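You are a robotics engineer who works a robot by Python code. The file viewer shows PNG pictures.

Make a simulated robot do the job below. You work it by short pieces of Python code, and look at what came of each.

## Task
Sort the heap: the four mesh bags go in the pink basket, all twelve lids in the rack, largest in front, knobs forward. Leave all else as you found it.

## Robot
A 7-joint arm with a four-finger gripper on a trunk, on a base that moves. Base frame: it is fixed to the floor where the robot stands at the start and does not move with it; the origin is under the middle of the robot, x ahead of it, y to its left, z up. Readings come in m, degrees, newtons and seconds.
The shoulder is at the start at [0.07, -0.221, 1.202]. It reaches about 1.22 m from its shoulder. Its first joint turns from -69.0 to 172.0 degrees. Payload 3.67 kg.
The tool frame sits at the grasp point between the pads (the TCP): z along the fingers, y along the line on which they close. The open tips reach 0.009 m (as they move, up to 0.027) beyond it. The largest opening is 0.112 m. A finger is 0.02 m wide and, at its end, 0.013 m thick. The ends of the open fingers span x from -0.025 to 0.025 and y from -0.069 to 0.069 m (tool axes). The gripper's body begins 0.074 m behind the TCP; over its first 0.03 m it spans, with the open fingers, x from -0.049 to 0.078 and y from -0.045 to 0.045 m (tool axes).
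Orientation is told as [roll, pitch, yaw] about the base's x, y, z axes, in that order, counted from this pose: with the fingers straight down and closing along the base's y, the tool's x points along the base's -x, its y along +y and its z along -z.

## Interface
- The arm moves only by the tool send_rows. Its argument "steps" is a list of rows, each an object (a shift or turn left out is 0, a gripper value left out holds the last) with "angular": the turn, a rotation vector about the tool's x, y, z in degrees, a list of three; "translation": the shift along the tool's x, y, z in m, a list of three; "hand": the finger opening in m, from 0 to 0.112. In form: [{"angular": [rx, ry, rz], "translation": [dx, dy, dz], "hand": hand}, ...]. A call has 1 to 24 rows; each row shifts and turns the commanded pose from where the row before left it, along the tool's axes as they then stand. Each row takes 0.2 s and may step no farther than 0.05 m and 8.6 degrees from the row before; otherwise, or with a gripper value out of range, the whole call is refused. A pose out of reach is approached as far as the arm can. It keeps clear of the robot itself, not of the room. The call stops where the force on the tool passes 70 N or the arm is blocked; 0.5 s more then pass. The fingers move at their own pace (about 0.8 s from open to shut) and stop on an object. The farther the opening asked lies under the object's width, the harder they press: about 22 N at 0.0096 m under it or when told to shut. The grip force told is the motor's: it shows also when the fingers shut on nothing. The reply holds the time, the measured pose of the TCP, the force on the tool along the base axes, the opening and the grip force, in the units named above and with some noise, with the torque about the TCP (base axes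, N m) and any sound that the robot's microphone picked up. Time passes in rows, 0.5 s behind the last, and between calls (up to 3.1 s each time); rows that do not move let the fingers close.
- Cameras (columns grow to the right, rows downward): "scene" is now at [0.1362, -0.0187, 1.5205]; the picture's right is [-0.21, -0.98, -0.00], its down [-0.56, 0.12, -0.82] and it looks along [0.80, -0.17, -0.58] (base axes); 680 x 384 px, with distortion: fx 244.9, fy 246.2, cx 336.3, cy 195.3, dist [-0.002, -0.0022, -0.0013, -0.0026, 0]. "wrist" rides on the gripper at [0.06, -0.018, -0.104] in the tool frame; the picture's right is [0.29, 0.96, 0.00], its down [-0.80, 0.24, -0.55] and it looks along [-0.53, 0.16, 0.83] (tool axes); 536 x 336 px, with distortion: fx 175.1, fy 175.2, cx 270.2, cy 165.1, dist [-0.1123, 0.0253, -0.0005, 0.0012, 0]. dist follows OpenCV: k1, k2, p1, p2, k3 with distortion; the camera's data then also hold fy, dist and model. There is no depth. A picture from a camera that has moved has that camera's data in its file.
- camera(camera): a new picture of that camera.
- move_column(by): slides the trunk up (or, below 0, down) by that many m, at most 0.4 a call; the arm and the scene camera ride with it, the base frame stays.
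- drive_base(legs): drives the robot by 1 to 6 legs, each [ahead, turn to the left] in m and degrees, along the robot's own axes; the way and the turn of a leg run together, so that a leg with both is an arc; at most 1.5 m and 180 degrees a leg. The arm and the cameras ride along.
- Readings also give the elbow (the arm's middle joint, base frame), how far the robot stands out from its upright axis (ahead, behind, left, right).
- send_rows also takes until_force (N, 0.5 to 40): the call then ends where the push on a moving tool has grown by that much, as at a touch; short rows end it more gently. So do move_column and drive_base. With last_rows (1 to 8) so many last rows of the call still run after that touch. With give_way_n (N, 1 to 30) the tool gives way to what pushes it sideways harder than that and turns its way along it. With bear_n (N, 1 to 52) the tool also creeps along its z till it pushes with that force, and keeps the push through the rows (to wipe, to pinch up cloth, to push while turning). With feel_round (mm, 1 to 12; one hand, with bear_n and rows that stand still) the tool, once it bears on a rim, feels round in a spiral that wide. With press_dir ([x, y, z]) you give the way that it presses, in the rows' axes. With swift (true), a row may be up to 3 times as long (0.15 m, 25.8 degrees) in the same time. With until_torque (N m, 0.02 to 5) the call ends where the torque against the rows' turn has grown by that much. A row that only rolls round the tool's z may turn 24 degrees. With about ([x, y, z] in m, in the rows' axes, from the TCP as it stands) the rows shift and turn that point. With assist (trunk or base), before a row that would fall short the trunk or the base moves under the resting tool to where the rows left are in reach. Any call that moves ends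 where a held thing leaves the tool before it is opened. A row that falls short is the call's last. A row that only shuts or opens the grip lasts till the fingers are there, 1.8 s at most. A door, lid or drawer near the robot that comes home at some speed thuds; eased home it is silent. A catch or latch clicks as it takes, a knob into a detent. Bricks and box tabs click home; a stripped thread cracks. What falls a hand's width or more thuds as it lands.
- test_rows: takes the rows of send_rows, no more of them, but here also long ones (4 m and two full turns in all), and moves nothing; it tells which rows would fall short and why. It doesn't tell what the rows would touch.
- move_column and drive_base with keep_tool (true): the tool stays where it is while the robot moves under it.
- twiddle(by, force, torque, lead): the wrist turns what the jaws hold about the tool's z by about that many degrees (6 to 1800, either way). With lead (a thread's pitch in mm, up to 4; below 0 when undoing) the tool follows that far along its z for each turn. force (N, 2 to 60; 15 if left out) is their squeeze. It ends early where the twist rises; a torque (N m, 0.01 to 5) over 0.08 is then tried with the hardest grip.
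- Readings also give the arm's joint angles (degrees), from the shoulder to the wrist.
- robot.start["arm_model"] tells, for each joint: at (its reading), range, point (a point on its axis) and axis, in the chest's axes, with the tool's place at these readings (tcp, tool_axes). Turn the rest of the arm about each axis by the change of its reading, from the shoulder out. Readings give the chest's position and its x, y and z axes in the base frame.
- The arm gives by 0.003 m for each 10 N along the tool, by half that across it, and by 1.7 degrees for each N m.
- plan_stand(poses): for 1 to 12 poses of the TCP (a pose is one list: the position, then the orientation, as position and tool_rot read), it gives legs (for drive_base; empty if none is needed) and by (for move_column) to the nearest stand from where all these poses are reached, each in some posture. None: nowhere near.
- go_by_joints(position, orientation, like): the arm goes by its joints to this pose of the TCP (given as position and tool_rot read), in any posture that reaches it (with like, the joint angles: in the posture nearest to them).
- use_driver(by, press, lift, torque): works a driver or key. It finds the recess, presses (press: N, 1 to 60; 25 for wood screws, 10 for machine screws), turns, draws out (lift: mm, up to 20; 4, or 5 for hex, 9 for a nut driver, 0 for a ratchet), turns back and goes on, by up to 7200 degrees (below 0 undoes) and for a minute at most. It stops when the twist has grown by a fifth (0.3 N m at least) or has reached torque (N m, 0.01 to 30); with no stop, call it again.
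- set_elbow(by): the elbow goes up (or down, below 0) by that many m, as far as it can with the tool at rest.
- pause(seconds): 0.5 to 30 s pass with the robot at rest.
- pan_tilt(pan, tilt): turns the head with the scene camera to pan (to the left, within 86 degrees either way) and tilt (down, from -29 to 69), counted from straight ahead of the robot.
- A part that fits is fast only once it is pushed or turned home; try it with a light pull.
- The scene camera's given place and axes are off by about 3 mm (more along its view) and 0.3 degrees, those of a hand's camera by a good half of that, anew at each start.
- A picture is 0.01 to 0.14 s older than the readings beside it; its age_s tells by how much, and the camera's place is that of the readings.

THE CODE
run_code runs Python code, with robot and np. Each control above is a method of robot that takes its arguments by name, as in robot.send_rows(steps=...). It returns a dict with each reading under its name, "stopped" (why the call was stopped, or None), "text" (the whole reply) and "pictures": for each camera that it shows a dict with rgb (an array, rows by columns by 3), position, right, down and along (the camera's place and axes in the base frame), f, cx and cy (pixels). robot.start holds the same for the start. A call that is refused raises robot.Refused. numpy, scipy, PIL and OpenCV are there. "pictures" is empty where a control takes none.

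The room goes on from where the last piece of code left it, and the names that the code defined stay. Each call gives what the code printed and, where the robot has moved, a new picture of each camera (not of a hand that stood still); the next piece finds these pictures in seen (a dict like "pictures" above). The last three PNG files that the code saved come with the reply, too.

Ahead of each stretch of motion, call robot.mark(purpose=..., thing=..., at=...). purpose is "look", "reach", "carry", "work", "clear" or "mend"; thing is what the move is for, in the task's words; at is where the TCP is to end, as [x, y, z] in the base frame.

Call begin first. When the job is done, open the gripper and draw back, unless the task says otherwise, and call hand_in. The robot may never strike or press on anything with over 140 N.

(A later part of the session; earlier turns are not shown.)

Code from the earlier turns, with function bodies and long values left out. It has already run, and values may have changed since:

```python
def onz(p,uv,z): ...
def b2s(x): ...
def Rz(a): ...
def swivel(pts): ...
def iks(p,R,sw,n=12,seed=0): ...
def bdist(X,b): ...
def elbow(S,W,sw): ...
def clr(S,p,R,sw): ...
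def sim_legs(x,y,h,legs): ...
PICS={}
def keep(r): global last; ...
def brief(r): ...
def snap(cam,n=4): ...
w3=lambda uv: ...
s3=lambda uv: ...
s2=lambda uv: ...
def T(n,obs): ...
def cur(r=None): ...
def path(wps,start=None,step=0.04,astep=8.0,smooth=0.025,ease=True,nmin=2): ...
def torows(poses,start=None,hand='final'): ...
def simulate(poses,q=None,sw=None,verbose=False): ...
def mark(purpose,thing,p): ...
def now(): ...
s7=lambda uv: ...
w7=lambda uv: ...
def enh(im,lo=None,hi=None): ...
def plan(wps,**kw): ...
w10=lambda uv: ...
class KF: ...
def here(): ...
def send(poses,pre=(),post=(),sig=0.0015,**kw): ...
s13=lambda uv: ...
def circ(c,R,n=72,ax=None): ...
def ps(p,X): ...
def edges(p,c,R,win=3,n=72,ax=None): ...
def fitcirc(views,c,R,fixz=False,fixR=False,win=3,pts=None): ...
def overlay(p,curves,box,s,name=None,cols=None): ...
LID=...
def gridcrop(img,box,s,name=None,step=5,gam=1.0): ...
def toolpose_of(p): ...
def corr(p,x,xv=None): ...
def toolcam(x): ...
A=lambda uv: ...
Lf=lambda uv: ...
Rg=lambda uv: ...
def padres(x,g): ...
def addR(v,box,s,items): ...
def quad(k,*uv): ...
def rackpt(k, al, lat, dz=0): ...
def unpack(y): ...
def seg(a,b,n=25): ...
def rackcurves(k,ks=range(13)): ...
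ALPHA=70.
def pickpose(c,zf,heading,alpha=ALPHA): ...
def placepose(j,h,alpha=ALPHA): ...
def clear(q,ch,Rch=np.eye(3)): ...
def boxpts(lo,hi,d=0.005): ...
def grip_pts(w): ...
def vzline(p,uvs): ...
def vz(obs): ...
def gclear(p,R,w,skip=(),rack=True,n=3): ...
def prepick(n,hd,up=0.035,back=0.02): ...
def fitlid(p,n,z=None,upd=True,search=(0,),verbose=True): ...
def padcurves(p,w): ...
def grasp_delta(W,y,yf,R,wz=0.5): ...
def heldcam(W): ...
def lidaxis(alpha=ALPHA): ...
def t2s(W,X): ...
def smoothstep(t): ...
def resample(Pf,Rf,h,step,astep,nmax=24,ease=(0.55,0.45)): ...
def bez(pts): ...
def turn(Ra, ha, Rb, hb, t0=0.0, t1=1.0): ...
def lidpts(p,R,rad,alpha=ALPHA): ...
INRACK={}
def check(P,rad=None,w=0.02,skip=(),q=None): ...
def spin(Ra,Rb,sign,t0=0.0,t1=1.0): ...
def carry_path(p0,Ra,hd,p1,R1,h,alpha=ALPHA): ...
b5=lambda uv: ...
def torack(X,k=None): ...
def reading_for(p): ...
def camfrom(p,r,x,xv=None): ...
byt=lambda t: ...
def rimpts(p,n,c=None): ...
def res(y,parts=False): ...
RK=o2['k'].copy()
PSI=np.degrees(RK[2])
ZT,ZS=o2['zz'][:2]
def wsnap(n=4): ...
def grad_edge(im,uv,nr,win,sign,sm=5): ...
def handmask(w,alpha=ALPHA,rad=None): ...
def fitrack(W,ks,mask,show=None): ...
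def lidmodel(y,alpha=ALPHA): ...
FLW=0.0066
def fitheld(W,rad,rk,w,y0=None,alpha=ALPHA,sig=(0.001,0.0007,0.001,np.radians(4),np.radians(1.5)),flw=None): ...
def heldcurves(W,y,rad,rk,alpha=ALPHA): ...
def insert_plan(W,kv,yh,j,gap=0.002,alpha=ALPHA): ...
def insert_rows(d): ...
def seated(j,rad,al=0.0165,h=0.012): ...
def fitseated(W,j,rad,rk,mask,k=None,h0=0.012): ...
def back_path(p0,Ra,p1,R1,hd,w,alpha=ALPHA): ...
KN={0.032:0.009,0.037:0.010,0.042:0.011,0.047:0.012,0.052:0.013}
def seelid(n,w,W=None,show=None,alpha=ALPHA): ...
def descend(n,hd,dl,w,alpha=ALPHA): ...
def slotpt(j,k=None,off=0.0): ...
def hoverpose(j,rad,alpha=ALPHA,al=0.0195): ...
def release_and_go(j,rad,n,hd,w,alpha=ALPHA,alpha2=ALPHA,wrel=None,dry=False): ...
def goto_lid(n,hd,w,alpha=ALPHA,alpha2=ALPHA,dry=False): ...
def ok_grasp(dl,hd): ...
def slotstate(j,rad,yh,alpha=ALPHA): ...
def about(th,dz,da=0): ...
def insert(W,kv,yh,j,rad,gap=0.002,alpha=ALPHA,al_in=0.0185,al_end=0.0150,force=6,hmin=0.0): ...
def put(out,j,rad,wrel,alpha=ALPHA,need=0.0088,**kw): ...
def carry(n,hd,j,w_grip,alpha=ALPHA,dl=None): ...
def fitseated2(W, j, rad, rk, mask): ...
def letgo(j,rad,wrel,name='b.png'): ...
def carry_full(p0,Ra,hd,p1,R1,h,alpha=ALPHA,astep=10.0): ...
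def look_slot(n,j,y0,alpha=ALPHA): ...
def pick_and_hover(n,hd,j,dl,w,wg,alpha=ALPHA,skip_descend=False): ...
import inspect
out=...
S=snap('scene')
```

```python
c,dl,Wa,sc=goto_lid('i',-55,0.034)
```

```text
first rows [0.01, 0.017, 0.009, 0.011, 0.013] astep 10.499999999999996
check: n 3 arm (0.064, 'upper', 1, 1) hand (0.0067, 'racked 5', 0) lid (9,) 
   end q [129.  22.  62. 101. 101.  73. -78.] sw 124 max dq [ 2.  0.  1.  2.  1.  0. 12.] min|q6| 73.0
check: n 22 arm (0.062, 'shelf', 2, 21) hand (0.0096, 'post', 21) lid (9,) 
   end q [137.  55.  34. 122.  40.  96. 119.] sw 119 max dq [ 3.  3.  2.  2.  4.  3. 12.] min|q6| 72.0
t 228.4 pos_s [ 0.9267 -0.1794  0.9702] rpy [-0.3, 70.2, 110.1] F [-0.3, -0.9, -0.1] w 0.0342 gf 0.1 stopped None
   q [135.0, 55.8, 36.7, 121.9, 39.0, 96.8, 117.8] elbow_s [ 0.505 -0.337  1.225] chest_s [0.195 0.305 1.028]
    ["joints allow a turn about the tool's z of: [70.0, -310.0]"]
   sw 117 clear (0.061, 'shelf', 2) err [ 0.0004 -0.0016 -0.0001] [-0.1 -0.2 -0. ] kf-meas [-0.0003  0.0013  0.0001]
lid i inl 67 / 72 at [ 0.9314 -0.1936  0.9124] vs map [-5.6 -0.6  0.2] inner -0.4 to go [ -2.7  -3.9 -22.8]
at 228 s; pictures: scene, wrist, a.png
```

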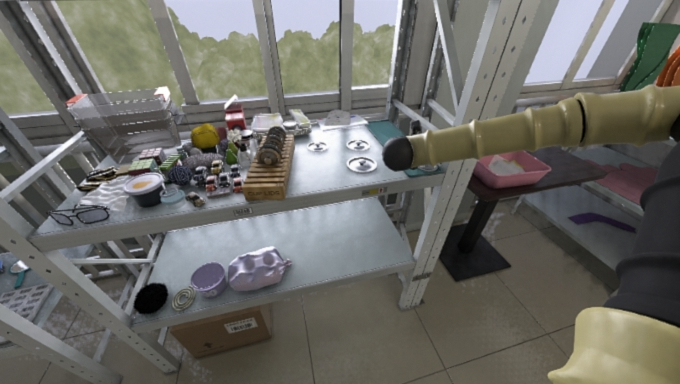

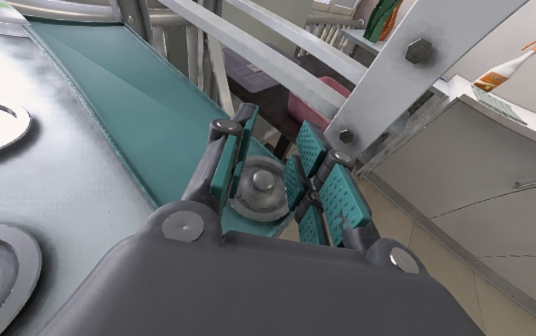

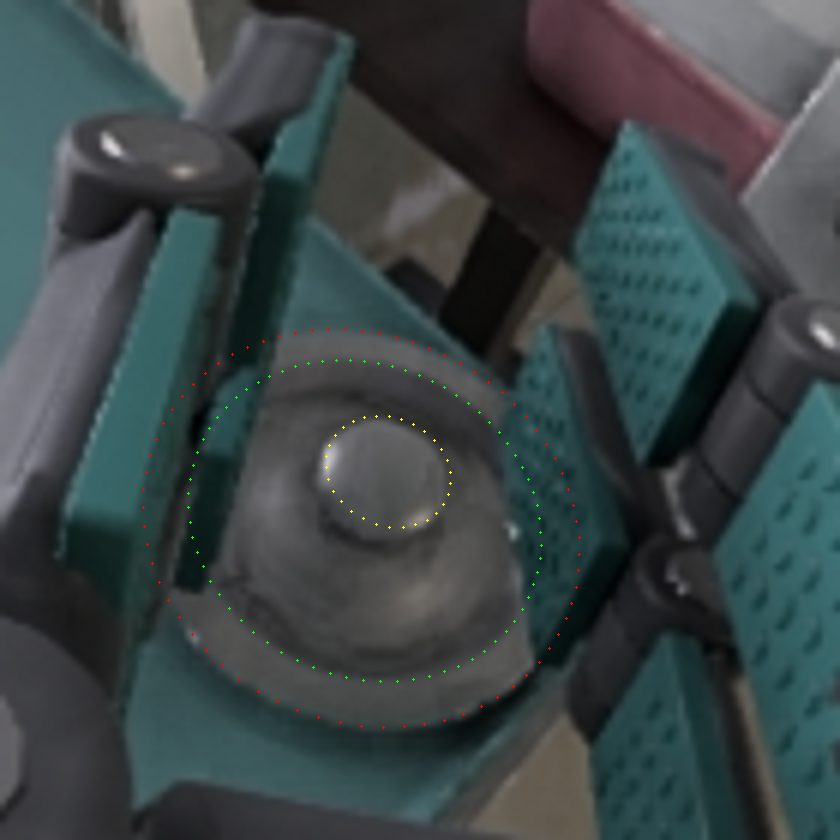

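```python
LID['i'][:2]=[float(c[0]),float(c[1])]
def ray(cam,uv):
    a=onz(cam,np.array([uv],float),0.9).reshape(3);o=np.array(cam['position'],float);d=a-o;return b2s(o),b2s(d/np.linalg.norm(d))
def tri(r1,r2):
    A=np.c_[r1[1],-r2[1]];t=np.linalg.lstsq(A,r2[0]-r1[0],rcond=None)[0];p=r1[0]+t[0]*r1[1];q=r2[0]+t[1]*r2[1];return p,q
try:
    p,q=tri(ray(Wa,(346,136)),ray(S,(448.1,147.4)));print(p,q)
    p1,R1=pickpose(LID['i'],ZT,-55,ALPHA);X=grip_pts(0.034)@R1.T+p1
    print(np.linalg.norm(X-p,axis=1).min(),gclear(p1,R1,0.034,n=4))
except Exception as e: print(e,Wa.keys())
```

```text
[ 0.9003 -0.2269  0.9888] [ 0.9006 -0.229   0.9923]
0.026045373596861373 [(0.0025, 'rim i'), (0.0041, 'post'), (0.006, 'knob i'), (0.0115, 'trayL')]
at 228 s; pictures: none, as the robot has not moved
```

```python
bolts=[]
for uv in((346,136),(418,50)):
    o,d=ray(Wa,uv)
    for v in(-0.228,-0.24): bolts.append(o+d*(v-o[1])/d[1])
print(np.array(bolts))
ph,Rh=hoverpose(4,0.037);P=carry_full(p1,R1,-55,ph,Rh,0.011,ALPHA,10.6)
for i,(p_,R_,h) in enumerate(P[:10]):
    X=np.r_[grip_pts(0.021)@R_.T+p_,lidpts(p_,R_,0.037)];print(i,p_,[round(float(np.linalg.norm(X-b,axis=1).min()),3) for b in bolts],round(X[X[:,0]>0.87][:,1].min(),4))
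```

```text
[[ 0.9003 -0.228   0.9882]
 [ 0.9004 -0.24    0.9811]
 [ 0.9004 -0.228   1.0511]
 [ 0.9004 -0.24    1.0503]]
0 [ 0.9242 -0.1783  0.96  ] [0.027, 0.032, 0.072, 0.078] -0.2254
1 [ 0.9241 -0.1635  0.9775] [0.037, 0.046, 0.065, 0.073] -0.2116
2 [ 0.924  -0.1473  0.9894] [0.044, 0.051, 0.07, 0.078] -0.1969
3 [ 0.9237 -0.1271  1.0002] [0.054, 0.065, 0.084, 0.093] -0.1784
4 [ 0.9234 -0.1035  1.0097] [0.074, 0.086, 0.095, 0.104] -0.1563
5 [ 0.9231 -0.0769  1.0179] [0.1, 0.113, 0.11, 0.12] -0.1309
6 [ 0.9227 -0.0479  1.0248] [0.13, 0.143, 0.132, 0.144] -0.1027
7 [ 0.9223 -0.0171  1.0304] [0.162, 0.175, 0.16, 0.172] -0.0719
8 [0.922  0.015  1.0349] [0.195, 0.208, 0.192, 0.204] -0.0391
9 [0.922  0.0478 1.0383] [0.229, 0.242, 0.225, 0.237] -0.0053
at 228 s; pictures: none, as the robot has not moved
```

```python
out=pick_and_hover('i',-55,4,dl,0.034,0.011)
if out: insert_plan(*out,4)
```

```text
t 229.8 pos_s [ 0.9241 -0.1832  0.9477] rpy [0.0, 70.1, 110.3] F [0.1, 0.4, -0.7] w 0.0342 gf 0.1 stopped None
   q [133.3, 56.1, 35.8, 122.2, 37.3, 96.5, 119.4] elbow_s [ 0.508 -0.337  1.216] chest_s [0.195 0.305 1.028]
    ["joints allow a turn about the tool's z of: [60.0, -300.0]"]
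   sw 117 clear (0.041, 'shelf', 2) err [ 0.0003 -0.0012  0.0002] [-0.1 -0.1 -0.1] kf-meas [-0.0002  0.0009 -0.0001]
lid i inl 54 / 62 at [ 0.9308 -0.194   0.9126] vs map [-0.5 -0.4  0.4] inner -0.2 to go [-0.5 -0.5 -0.1]
grasp rest: along 0.1 lat -0.7 up -0.1
prior [-0.   0.   0.7]
check: n 21 arm (0.06, 'upper', 1, 19) hand (0.0035, 'racked 5', 20) lid (0.0075, 'knobs', 0) 
   end q [129.  21.  62. 100. 104.  72. -96.] sw 124 max dq [ 3.  3.  2.  2.  4.  3. 12.] min|q6| 71.0
t 235.3 pos_s [0.9579 0.3241 1.0096] rpy [0.1, -19.9, -27.4] F [0.2, -0.6, 0.5] w 0.0209 gf 17.8 stopped None
   q [128.4, 21.2, 62.8, 100.4, 103.5, 71.9, -95.3] elbow_s [ 0.667 -0.077  1.324] chest_s [0.195 0.305 1.029]
    ["joints allow a turn about the tool's z of: [300.0, -70.0]"]
   sw 124 clear (0.064, 'upper', 1) err [ 0.0002 -0.     -0.0023] [ 0.1  0.1 -0.1] kf-meas [-0.0001  0.      0.0018]
held: shift [-0.5 -0.3  0.5] pitch,side [ 0.4 -0.6] n [20, 23, 8] res [np.float64(0.03), np.float64(0.07), np.float64(-0.65)]
rack seen: d(al,lat,z) [ 1.2  0.3 -1.2] yaw -0.02 div 0.0142 n 100 25 res 0.17
lid at [ 0.0942 -0.0004  0.0475] axis deg [0.7 0.5] move [-0.0011  0.0004 -0.0258] centre then 0.0216
at 235 s; pictures: scene, wrist, b.png, a.png
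```

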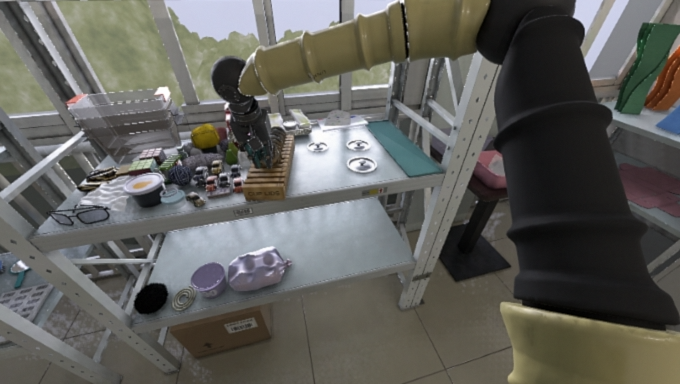

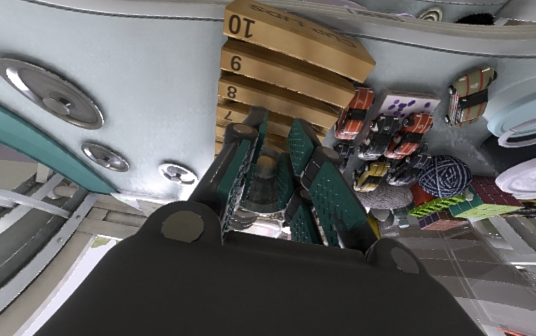

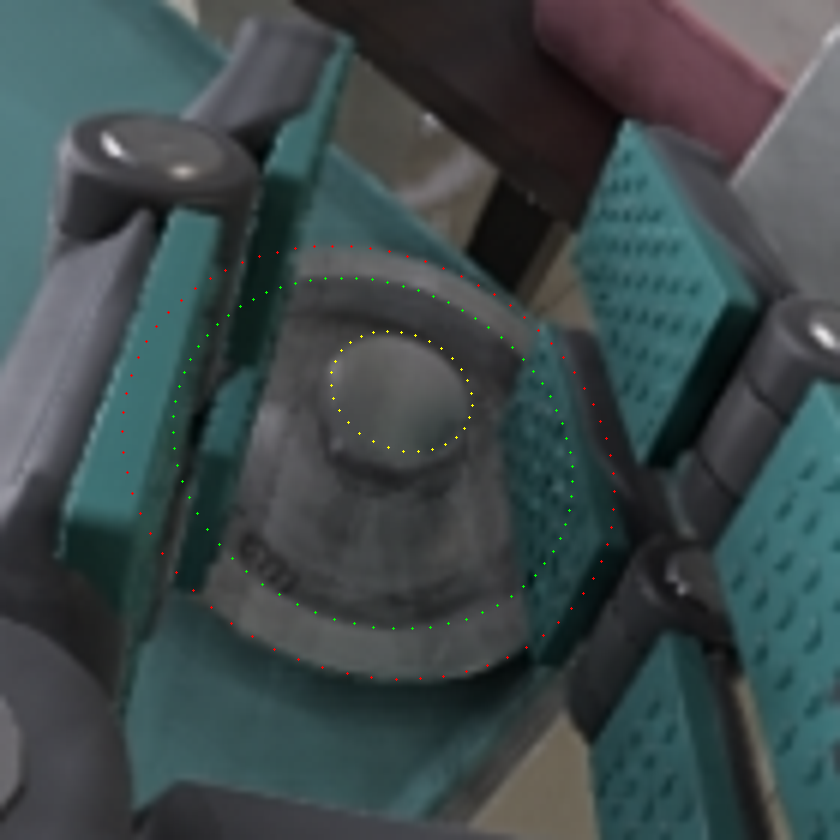

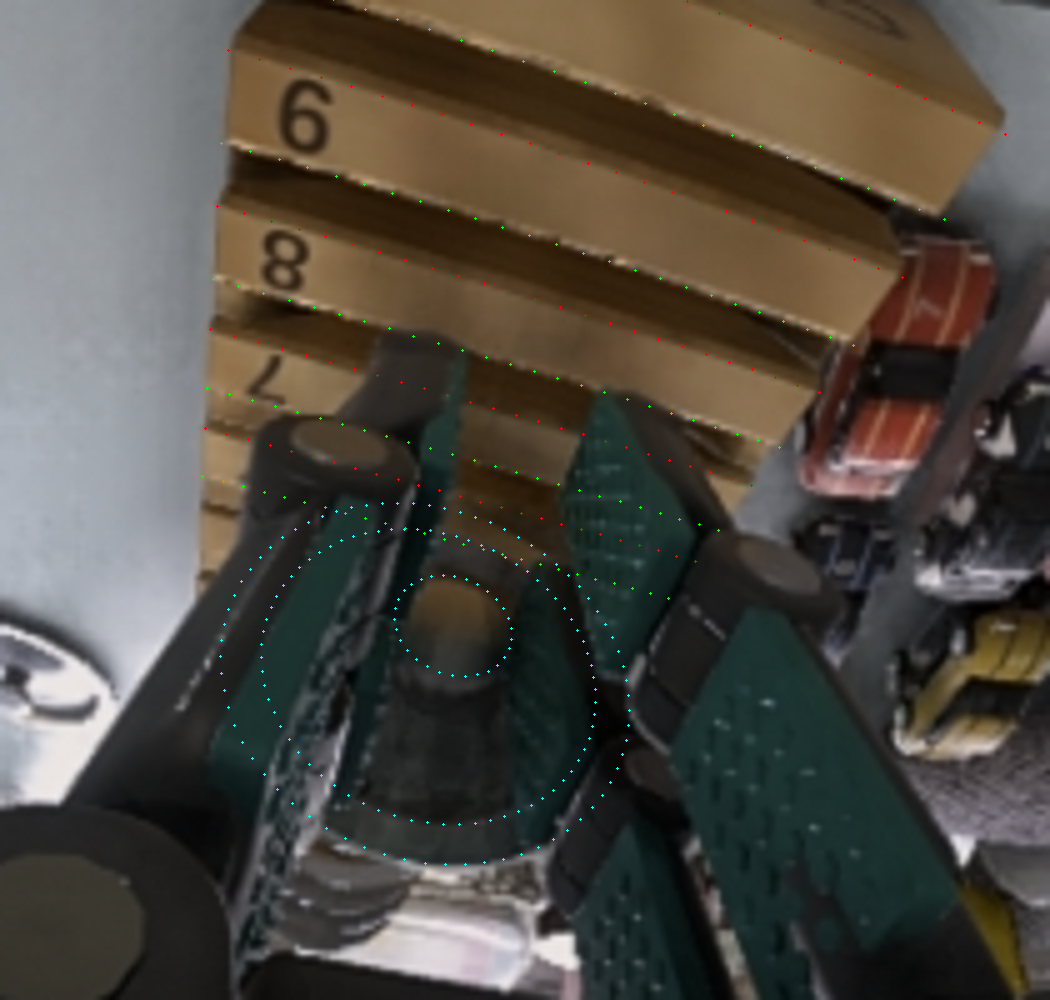

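```python
print(put(out,4,0.037,0.036,gap=0.002,need=0.012))
```

```text
insert: lid at [ 0.0942 -0.0004  0.0475] axis [0.7 0.5] turn [ 0. -0.  0.] end h 0.0216 rows 8
t 237.4 pos_s [0.9537 0.3248 0.9838] rpy [0.1, -19.8, -27.4] F [-0.8, 0.0, -0.4] w 0.0209 gf 17.9 stopped None
   q [127.3, 21.1, 61.8, 101.9, 101.8, 70.3, -93.4] elbow_s [ 0.671 -0.074  1.313] chest_s [0.195 0.305 1.029]
    ["joints allow a turn about the tool's z of: [300.0, -80.0]"]
   sw 124 clear (0.083, 'upper', 1) err [-0.0008 -0.0005 -0.0018] [ 0.2  0.2 -0.1] kf-meas [0.0005 0.0004 0.0012]
held: shift [-0.4 -1.1  0.5] pitch,side [ 2.9 -0.7] n [19, 15, 7] res [np.float64(0.26), np.float64(-0.19), np.float64(-0.33)]
rack seen: d(al,lat,z) [ 0.4  0.4 -1.5] yaw -0.07 div 0.0138 n 51 21 res 0.18
now in slot 4 al,lat,h [15.6 -1.  21.5] depth 15.5 al at mouth 14.4
t 238.0 pos_s [0.9536 0.323  0.9847] rpy [0.1, -19.8, -27.4] F [0.1, 0.5, -0.8] w 0.0356 gf 0.0 stopped None
   q [127.3, 21.0, 61.8, 101.8, 101.9, 70.3, -93.5] elbow_s [ 0.67  -0.072  1.315] chest_s [0.195 0.305 1.029]
    ['mean force: [-0.12, -0.02, 0.03]', "joints allow a turn about the tool's z of: [300.0, -80.0]"]
   sw 124 clear (0.083, 'upper', 1) err [-0.0007 -0.0022 -0.0003] [ 0.2  0.2 -0.1] kf-meas [0.0005 0.0016 0.0002]
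True
at 238 s; pictures: scene, wrist, a.png, b.png
```

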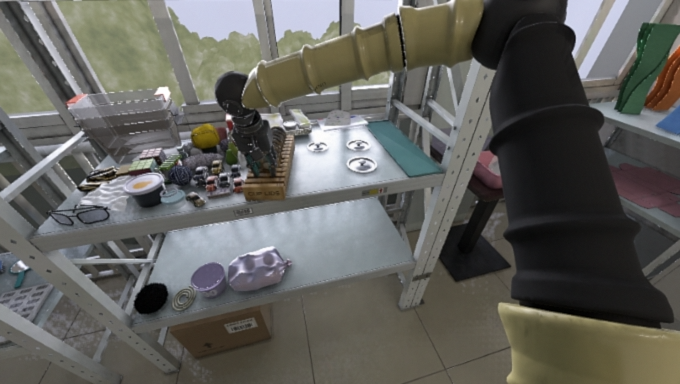

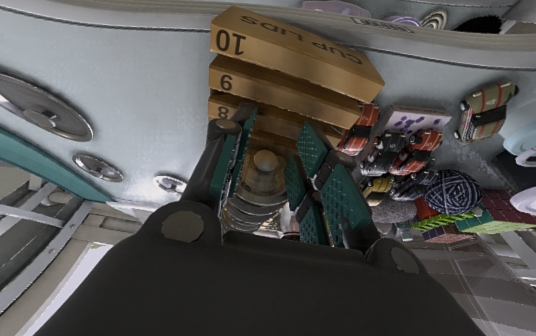

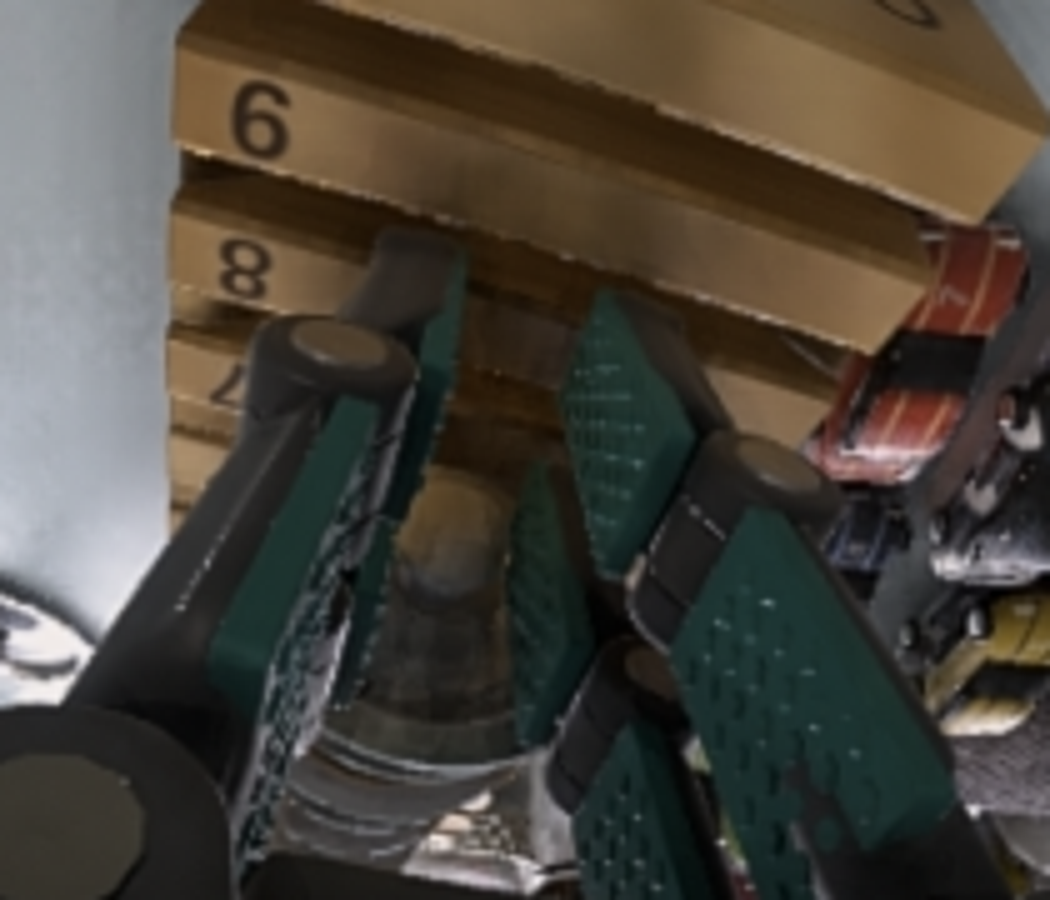

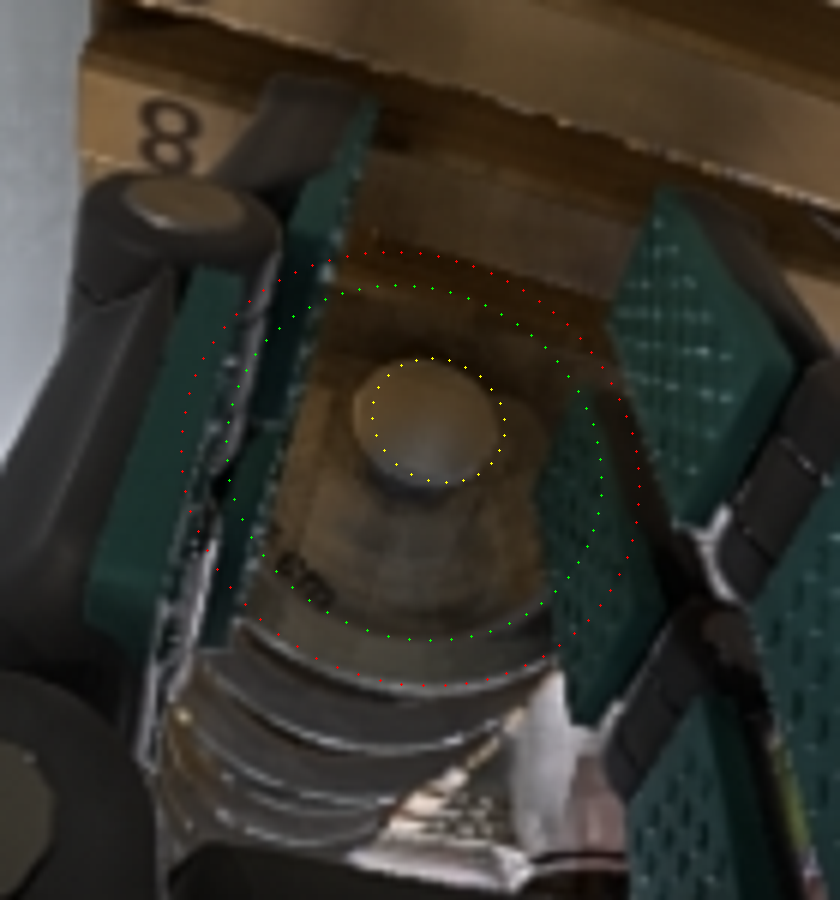

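```python
for hd in(-20,-10,0,10,20):
    print(hd);P=goto_lid('L8',hd,0.040,dry=True)
    p1,R1=pickpose(LID['L8'],ZS,hd,ALPHA);print(gclear(p1,R1,0.040,n=4)); check([(p1,R1,0.04)],q=check(P)[0])
print(FLW)
```

```text
-20
first rows [0.01, 0.017, 0.008, 0.008, 0.009] astep 9.3
check: n 3 arm (0.076, 'upper', 1, 1) hand (0.0075, 'racked 4', 0) lid (9,) 
   end q [132.  22.  61. 106. 100.  70. -76.] sw 126 max dq [ 2.  0.  1.  2.  2.  1. 11.] min|q6| 70.0
check: n 21 arm (0.026, 'rack', 2, 20) hand (0.0119, 'racked 4', 0) lid (9,) 
   end q [116.  31.  56.  99.  35.  72. 108.] sw 120 max dq [ 2.  1.  1.  2.  4.  2. 10.] min|q6| 65.0
[(0.0025, 'rim L8'), (0.0081, 'board'), (0.009, 'knob L8'), (0.0176, 'rack')]
check: n 23 arm (0.026, 'rack', 2, 22) hand (0.0075, 'racked 4', 0) lid (9,) 
   end q [116.  31.  56.  99.  35.  72. 108.] sw 120 max dq [ 2.  1.  1.  2.  4.  2. 11.] min|q6| 65.0
check: n 1 arm (0.005, 'rack', 2, 0) hand (0.0025, 'rim L8', 0) lid (9,) 
   end q [114.  30.  55.  98.  33.  71. 109.] sw 120 max dq  min|q6| 71.0
-10
first rows [0.009, 0.017, 0.009, 0.009, 0.009] astep 9.3
check: n 3 arm (0.076, 'upper', 1, 1) hand (0.0073, 'racked 4', 0) lid (9,) 
   end q [132.  22.  61. 106. 100.  70. -77.] sw 126 max dq [ 2.  0.  1.  2.  2.  1. 10.] min|q6| 70.0
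check: n 21 arm (0.038, 'rack', 2, 20) hand (0.0123, 'racked 4', 0) lid (9,) 
   end q [112.  37.  61. 102.  29.  64. 100.] sw 113 max dq [ 3.  1.  2.  2.  5.  1. 10.] min|q6| 62.0
[(0.0025, 'rim L8'), (0.0081, 'board'), (0.009, 'knob L8'), (0.046, 'rack')]
check: n 23 arm (0.038, 'rack', 2, 22) hand (0.0073, 'racked 4', 0) lid (9,) 
   end q [112.  37.  61. 102.  29.  64. 100.] sw 113 max dq [ 3.  1.  2.  2.  5.  1. 10.] min|q6| 62.0
check: n 1 arm (0.021, 'rack', 2, 0) hand (0.0025, 'rim L8', 0) lid (9,) 
   end q [110.  37.  61. 101.  27.  63. 102.] sw 113 max dq  min|q6| 63.0
0
first rows [0.009, 0.017, 0.009, 0.009, 0.01] astep 9.3
check: n 3 arm (0.076, 'upper', 1, 1) hand (0.0074, 'racked 4', 0) lid (9,) 
   end q [132.  22.  61. 106. 100.  69. -76.] sw 126 max dq [ 2.  0.  1.  2.  2.  1. 10.] min|q6| 69.0
check: n 20 arm (0.049, 'shelf', 2, 19) hand (0.0128, 'racked 4', 0) lid (9,) 
   end q [108.  43.  67. 103.  26.  54.  92.] sw 107 max dq [ 4.  1.  3.  2.  5.  1. 10.] min|q6| 54.0
[(0.0025, 'rim L8'), (0.0081, 'board'), (0.009, 'knob L8'), (0.0394, 'rim L10')]
check: n 22 arm (0.049, 'shelf', 2, 21) hand (0.0074, 'racked 4', 0) lid (9,) 
   end q [108.  43.  67. 103.  26.  54.  92.] sw 107 max dq [ 4.  1.  3.  2.  5.  1. 10.] min|q6| 54.0
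check: n 1 arm (0.026, 'shelf', 2, 0) hand (0.0025, 'rim L8', 0) lid (9,) 
   end q [106.  42.  67. 102.  24.  54.  93.] sw 107 max dq  min|q6| 54.0
10
first rows [0.01, 0.018, 0.01, 0.01, 0.01] astep 9.3
check: n 3 arm (0.076, 'upper', 1, 1) hand (0.0075, 'racked 4', 0) lid (9,) 
   end q [132.  22.  61. 106. 100.  69. -76.] sw 126 max dq [ 2.  1.  1.  2.  2.  1. 11.] min|q6| 69.0
check: n 19 arm (0.049, 'shelf', 2, 18) hand (0.0135, 'racked 4', 0) lid (9,) 
   end q [104.  47.  73. 103.  28.  44.  82.] sw 102 max dq [ 4.  2.  4.  2.  5.  2. 11.] min|q6| 44.0
[(0.0025, 'rim L8'), (0.0081, 'board'), (0.009, 'knob L8'), (0.0309, 'rim L10')]
check: n 21 arm (0.049, 'shelf', 2, 20) hand (0.0075, 'racked 4', 0) lid (9,) 
   end q [104.  47.  73. 103.  28.  44.  82.] sw 102 max dq [ 4.  2.  4.  2.  5.  2. 11.] min|q6| 44.0
check: n 1 arm (0.026, 'shelf', 2, 0) hand (0.0025, 'rim L8', 0) lid (9,) 
   end q [102.  46.  73. 102.  25.  43.  83.] sw 102 max dq  min|q6| 43.0
20
first rows [0.009, 0.018, 0.01, 0.01, 0.011] astep 9.3
check: n 3 arm (0.076, 'upper', 1, 1) hand (0.0073, 'racked 4', 0) lid (9,) 
   end q [132.  23.  61. 106.  99.  69. -77.] sw 126 max dq [ 2.  1.  1.  2.  2.  2. 10.] min|q6| 69.0
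check: n 19 arm (0.049, 'shelf', 2, 18) hand (0.014, 'racked 4', 0) lid (9,) 
   end q [101.  50.  77. 101.  34.  32.  68.] sw 98 max dq [ 5.  2.  4.  2.  4.  3. 10.] min|q6| 32.0
[(0.0025, 'rim L8'), (0.0081, 'board'), (0.009, 'knob L8'), (0.0298, 'rim L10')]
check: n 21 arm (0.049, 'shelf', 2, 20) hand (0.0073, 'racked 4', 0) lid (9,) 
   end q [101.  50.  77. 101.  34.  32.  68.] sw 98 max dq [ 5.  2.  4.  2.  4.  3. 10.] min|q6| 32.0
check: n 1 arm (0.026, 'shelf', 2, 0) hand (0.0025, 'rim L8', 0) lid (9,) 
   end q [ 98.  49.  77. 100.  31.  32.  70.] sw 98 max dq  min|q6| 32.0
0.0066
at 238 s; pictures: none, as the robot has not moved
```

```python
KN[0.042]=0.012
c,dl,Wa,sc=goto_lid('L8',0,0.040)
```

```text
first rows [0.009, 0.017, 0.009, 0.009, 0.01] astep 9.3
check: n 3 arm (0.076, 'upper', 1, 1) hand (0.0074, 'racked 4', 0) lid (9,) 
   end q [132.  22.  61. 106. 100.  69. -76.] sw 126 max dq [ 2.  0.  1.  2.  2.  1. 10.] min|q6| 69.0
check: n 20 arm (0.049, 'shelf', 2, 19) hand (0.0128, 'racked 4', 0) lid (9,) 
   end q [108.  43.  67. 103.  26.  54.  92.] sw 107 max dq [ 4.  1.  3.  2.  5.  1. 10.] min|q6| 54.0
t 243.2 pos_s [1.1531 0.1288 0.9645] rpy [-0.2, 69.9, 165.2] F [0.5, -0.3, -0.5] w 0.0396 gf 0.1 stopped None
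   q [107.2, 42.6, 68.3, 102.6, 26.4, 54.5, 91.0] elbow_s [ 0.656 -0.242  1.135] chest_s [0.196 0.305 1.029]
    ["joints allow a turn about the tool's z of: [130.0, -240.0]"]
   sw 106 clear (0.05, 'shelf', 2) err [-0.0004  0.0003 -0.0001] [ 0.1  0.1 -0. ] kf-meas [ 0.0003 -0.0002  0.0001]
lid L8 inl 66 / 71 at [1.1704 0.1303 0.9068] vs map [-1.5  1.8  0.3] inner -0.1 to go [  4.9   1.5 -22.6]
at 243 s; pictures: scene, wrist, a.png
```

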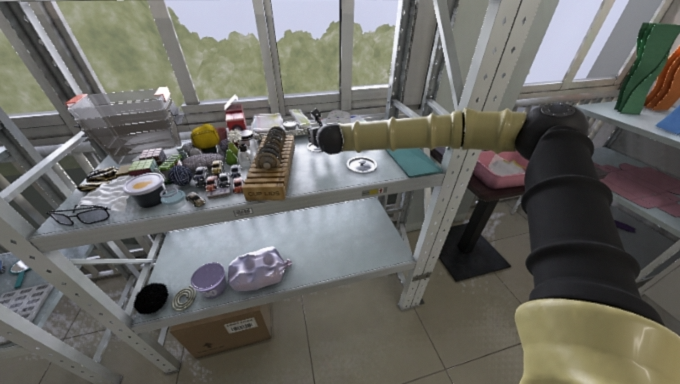

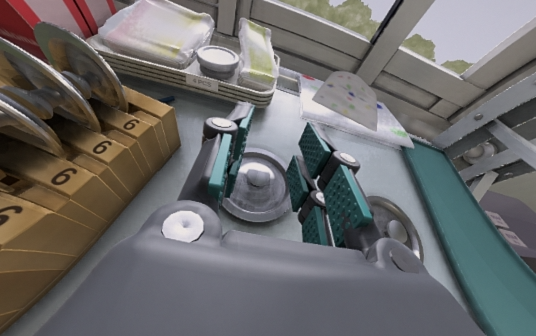

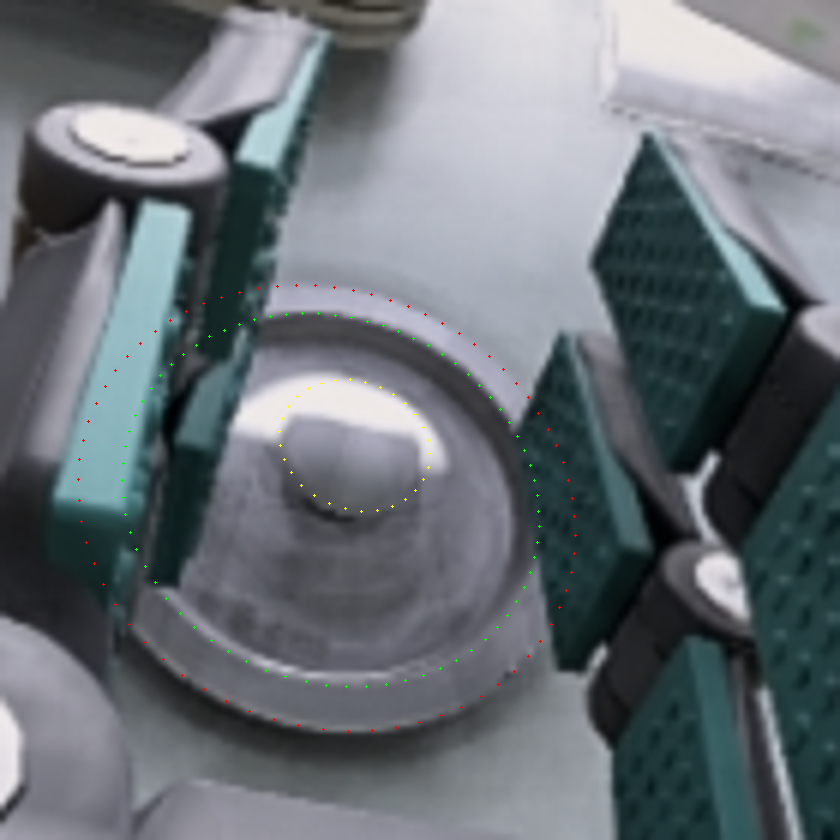

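```python
KN[0.042]=0.0113;KN[0.037]=0.0103
out=pick_and_hover('L8',0,3,dl,0.040,0.013)
if out: insert_plan(*out,3)
```

```text
t 244.3 pos_s [1.1576 0.1308 0.9419] rpy [-0.2, 69.9, 165.2] F [-0.3, -0.1, 0.3] w 0.0396 gf 0.1 stopped None
   q [105.0, 42.2, 68.7, 102.0, 24.3, 54.6, 92.0] elbow_s [ 0.664 -0.238  1.12 ] chest_s [0.195 0.304 1.029]
    ["joints allow a turn about the tool's z of: [130.0, -240.0]"]
   sw 106 clear (0.028, 'shelf', 2) err [-0.0006  0.0008 -0.0001] [ 0.1  0.1 -0. ] kf-meas [ 0.0005 -0.0006  0.0001]
lid L8 inl 62 / 64 at [1.1713 0.1289 0.9078] vs map [-0.7  0.4  1.2] inner -0.1 to go [ 1.2 -1.9  1. ]
grasp rest: along 1.2 lat -1.9 up 1.0
prior [1.3 0.  1.4]
check: n 19 arm (0.064, 'upper', 1, 17) hand (0.0035, 'racked 4', 18) lid (0.002, 'knobs', 0) 
   end q [131.  21.  62. 103. 105.  71. -94.] sw 126 max dq [ 4.  2.  3.  2.  6.  1. 11.] min|q6| 55.0
Traceback (most recent call last):
  File "code115", line 2, in <module>
    out=pick_and_hover('L8',0,3,dl,0.040,0.013)
  File "code93", line 16, in pick_and_hover
    r=carry(n,hd,j,wg,alpha,None if ok else dl)
  File "code87", line 11, in carry
    assert w>0.002
           ^^^^^^^
AssertionError
at 244 s; pictures: scene, wrist, a.png, b.png
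```

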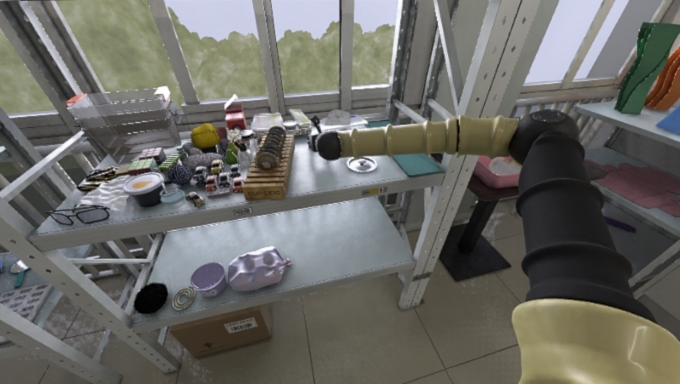

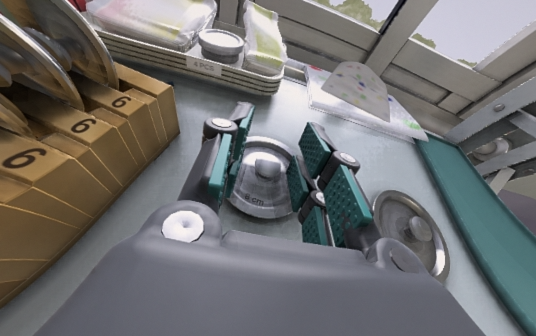

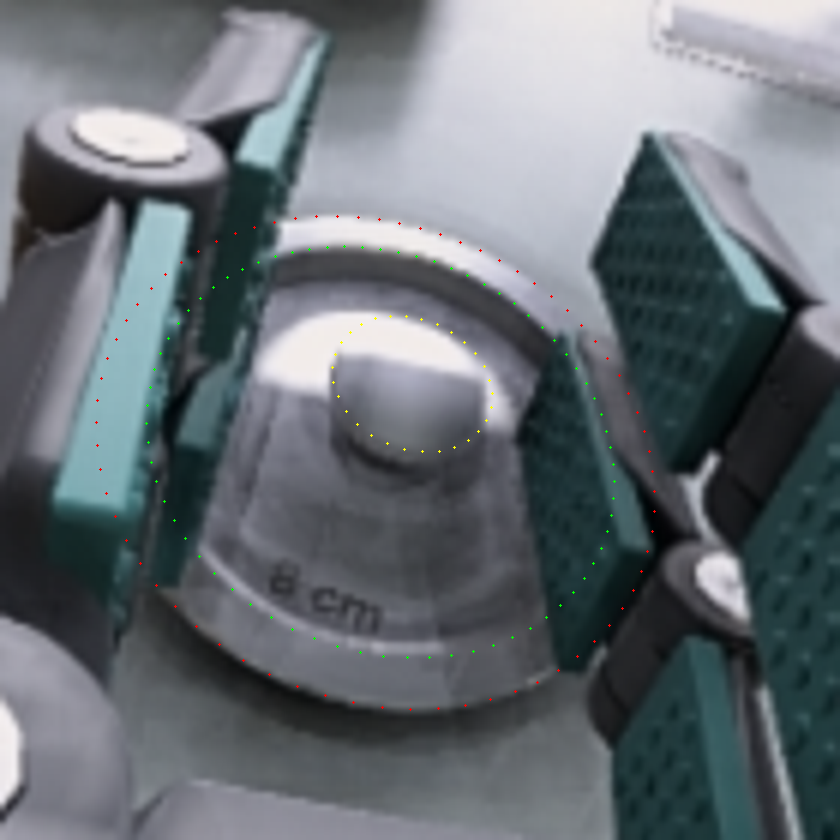

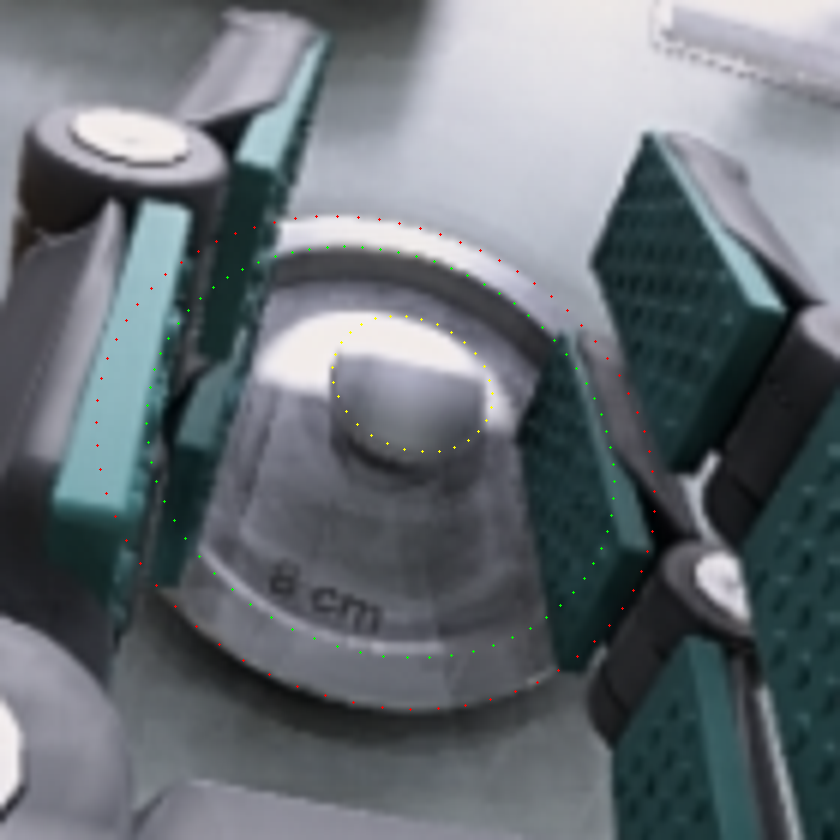

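```python
exec(inspect.getsource(check).replace('0.926','0.9205'))
c,dl,Wg,sc=seelid('L8',0.040)
p0,R=here();ph,Rh=hoverpose(3,0.042)
P=carry_full(p0,R,0,ph,Rh,0.013,ALPHA,10.0)
for i in range(0,len(P),2):
    p_,R_,h=P[i];L=lidpts(p_,R_,0.042);Y=(L-[RK[0],RK[1],0])@Rz(PSI)
    print(i,p_,round(float(bdist(Y,([0,-0.055,0.9],[0.316,0.055,RK[3]])).min()),4),gclear(p_,R_,0.022,n=2))
check(P[1:-2],0.042)
```

```text
lid L8 inl 61 / 63 at [1.1713 0.1289 0.9077] vs map [-0.7  0.4  1.2] inner -0.1 to go [ 1.2 -2.   0.9]
0 [1.1578 0.1313 0.9558] 0.0444 [(0.0223, 'board'), (0.0512, 'rim L10')]
2 [1.1498 0.1428 0.9869] 0.0462 [(0.0465, 'board'), (0.0562, 'rack')]
4 [1.1288 0.1625 1.0091] 0.0466 [(0.0541, 'rack'), (0.065, 'board')]
6 [1.0939 0.1891 1.0259] 0.0462 [(0.0536, 'rack'), (0.0821, 'board')]
8 [1.0495 0.2192 1.0371] 0.0457 [(0.0546, 'rack'), (0.0947, 'clutter')]
10 [1.0029 0.2496 1.0431] 0.0445 [(0.0549, 'rack'), (0.0731, 'clutter')]
12 [0.9626 0.2776 1.0443] 0.0427 [(0.053, 'rack'), (0.0704, 'clutter')]
14 [0.936  0.3011 1.0413] 0.0401 [(0.0503, 'rack'), (0.0723, 'clutter')]
16 [0.9265 0.3186 1.0344] 0.0325 [(0.0462, 'rack'), (0.0518, 'clutter')]
18 [0.9304 0.3284 1.0235] 0.0188 [(0.0394, 'rack'), (0.041, 'clutter')]
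check: n 17 arm (0.065, 'shelf', 2, 0) hand (0.0071, 'racked 4', 13) lid (0.0075, 'knobs', 0) 
   end q [134.  21.  61. 105. 103.  70. -81.] sw 128 max dq [ 4.  2.  3.  2.  6.  1. 11.] min|q6| 55.0
at 244 s; pictures: none, as the robot has not moved
```

```python
def carry_full(p0,Ra,hd,p1,R1,h,alpha=ALPHA,astep=10.0):
    sc=min(1,(p1[1]-p0[1])/0.4)
    return resample(bez([p0,p0+[0,0,0.05],p0+[-0.02,0.03*sc,0.10],(p0+p1)/2+[-0.06,-0.01,0.085],p1+[-0.075,-0.08*sc,0.04],p1+[-0.012,0,0.025],p1]),turn(Ra,(hd,alpha,180),R1,(PSI,90-alpha,0),0.07,0.96),h,0.04,astep,ease=(0.35,0.3))
def rdist(p,R,rad,w):
    X=np.r_[grip_pts(w)@R.T+p,lidpts(p,R,rad) if rad else np.zeros((0,3))];Y=(X-[RK[0],RK[1],0])@Rz(PSI);rr=np.hypot(Y[:,1],Y[:,2]-RK[3]-0.013);o=[]
    for j,rj in INRACK.items():
        al=(j-1)*RK[5]+0.016
        o.append(np.minimum(np.hypot(np.maximum(rr-rj,0),np.maximum(np.abs(Y[:,0]-al-0.0045)-0.0045,0)),np.hypot(np.maximum(rr-0.012,0),np.maximum(np.abs(Y[:,0]-al+0.006)-0.006,0))).min())
    return round(float(min(o))*1000)
P=carry_full(p0,R,0,ph,Rh,0.013,ALPHA,10.0)
print([rdist(p_,R_,0.042,0.022) for p_,R_,h in P]);check(P[1:],0.042)
```

```text
[76, 75, 75, 72, 69, 65, 61, 57, 48, 43, 38, 38, 39, 27, 18, 18, 18, 14, 7, 4]
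check: n 19 arm (0.065, 'shelf', 2, 0) hand (0.0035, 'racked 4', 18) lid (0.0078, 'knobs', 0) 
   end q [131.  21.  62. 103. 105.  71. -94.] sw 126 max dq [ 4.  2.  3.  2.  6.  1. 11.] min|q6| 55.0
at 244 s; pictures: none, as the robot has not moved
```

```python
out=pick_and_hover('L8',0,3,dl,0.040,0.013,skip_descend=True)
if out: insert_plan(*out,3)
```

```text
grasp rest: along 1.2 lat -2.0 up 0.9
prior [1.3 0.  1.4]
check: n 19 arm (0.065, 'shelf', 2, 0) hand (0.0035, 'racked 4', 18) lid (0.0078, 'knobs', 0) 
   end q [131.  21.  62. 103. 105.  71. -94.] sw 126 max dq [ 4.  2.  3.  2.  6.  1. 11.] min|q6| 55.0
t 249.6 pos_s [0.9341 0.3326 1.0165] rpy [-0.1, -20.0, -27.3] F [-0.2, -0.4, -1.0] w 0.0224 gf 19.8 stopped None
   q [130.4, 20.8, 62.8, 102.9, 104.6, 71.9, -93.3] elbow_s [ 0.656 -0.073  1.335] chest_s [0.195 0.304 1.029]
    ["joints allow a turn about the tool's z of: [300.0, -80.0]"]
   sw 125 clear (0.066, 'upper', 1) err [ 0.0008  0.003  -0.0004] [-0.1  0.  -0. ] kf-meas [-0.0006 -0.0025  0.0003]
held: shift [ 2.  -0.1  2.1] pitch,side [-0.7  0.6] n [22, 21, 5] res [np.float64(-0.17), np.float64(0.23), np.float64(-0.64)]
rack seen: d(al,lat,z) [ 1.3  0.9 -2.2] yaw -0.12 div 0.014 n 59 20 res 0.21
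lid at [0.0672 0.0022 0.0533] axis deg [-0.7 -0.7] move [ 0.0004 -0.0022 -0.0337] centre then 0.0196
at 250 s; pictures: scene, wrist, a.png
```

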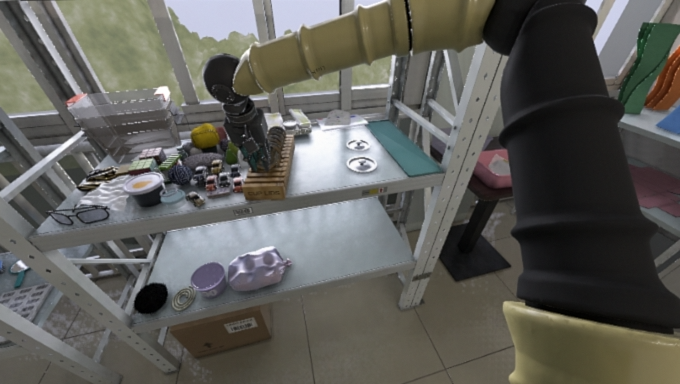

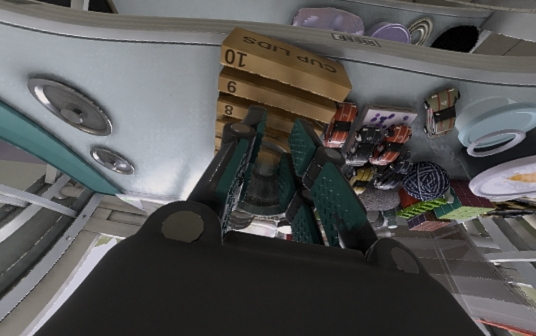

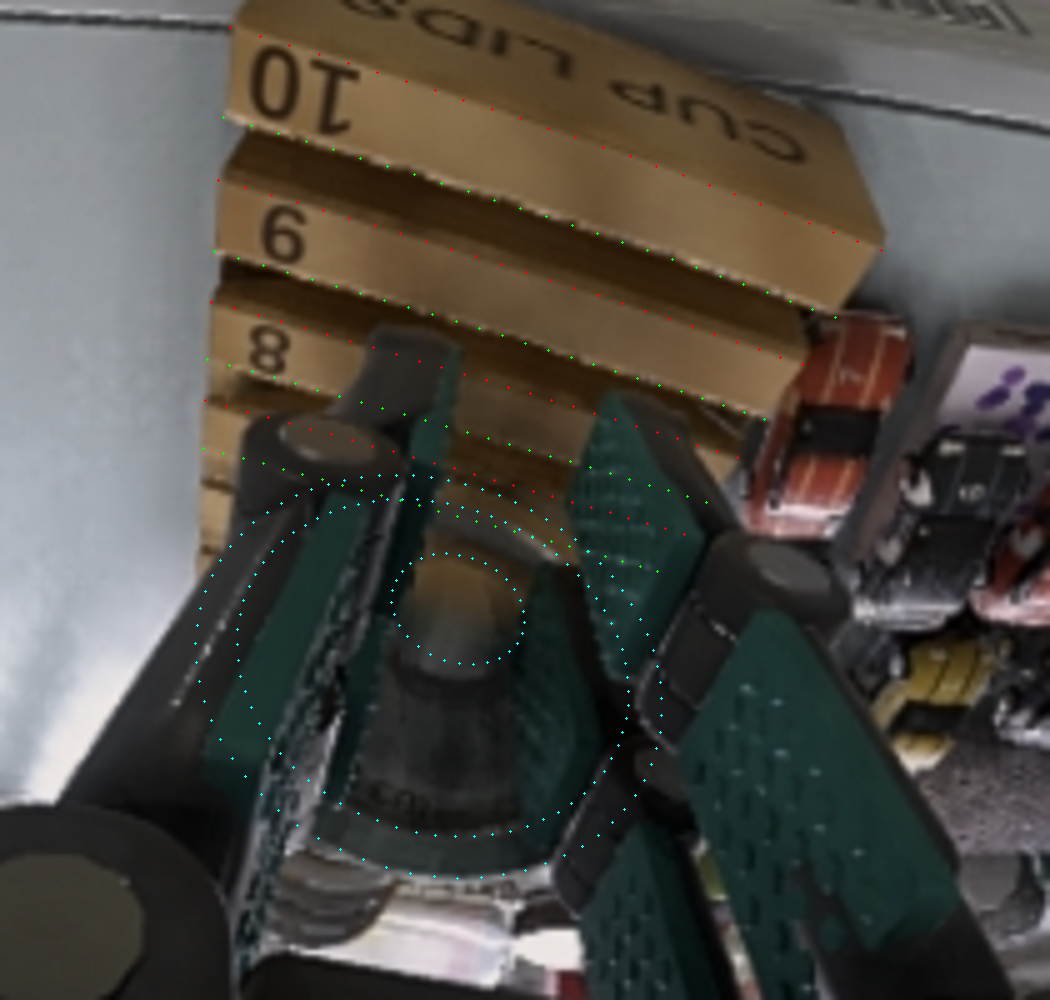

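```python
print(put(out,3,0.042,0.038,gap=0.003,need=0.016))
```

```text
insert: lid at [0.0672 0.0022 0.0533] axis [-0.7 -0.7] turn [ 0.  0. -0.] end h 0.0206 rows 9
t 251.8 pos_s [0.9312 0.3285 0.9837] rpy [-0.1, -20.0, -27.4] F [-0.5, 0.1, -0.4] w 0.0224 gf 19.6 stopped None
   q [128.9, 20.9, 61.4, 104.8, 102.3, 69.9, -91.2] elbow_s [ 0.66  -0.074  1.326] chest_s [0.195 0.304 1.029]
    ["joints allow a turn about the tool's z of: [300.0, -80.0]"]
   sw 125 clear (0.091, 'upper', 1) err [-0.0005  0.0002 -0.0004] [-0.1  0.  -0.1] kf-meas [ 0.0004 -0.0001  0.0003]
held: shift [ 1.2 -0.7  3. ] pitch,side [0.6 1. ] n [19, 19, 7] res [np.float64(0.01), np.float64(-0.12), np.float64(-0.67)]
rack seen: d(al,lat,z) [-0.6  0.2 -1.4] yaw -0.11 div 0.0148 n 21 15 res 0.18
now in slot 3 al,lat,h [18.1 -2.  18.9] depth 23.1 al at mouth 17.9
t 252.4 pos_s [0.9314 0.3283 0.9834] rpy [-0.1, -20.0, -27.4] F [0.5, 0.3, -0.1] w 0.0373 gf 0.1 stopped None
   q [128.9, 21.0, 61.4, 104.8, 102.3, 69.8, -91.2] elbow_s [ 0.66  -0.074  1.326] chest_s [0.195 0.304 1.029]
    ['mean force: [-0.3, 0.13, 0.05]', "joints allow a turn about the tool's z of: [300.0, -80.0]"]
   sw 125 clear (0.091, 'upper', 1) err [-0.0001 -0.0001 -0.0006] [-0.1  0.  -0.1] kf-meas [0.0001 0.0001 0.0004]
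True
at 252 s; pictures: scene, wrist, a.png, b.png
```

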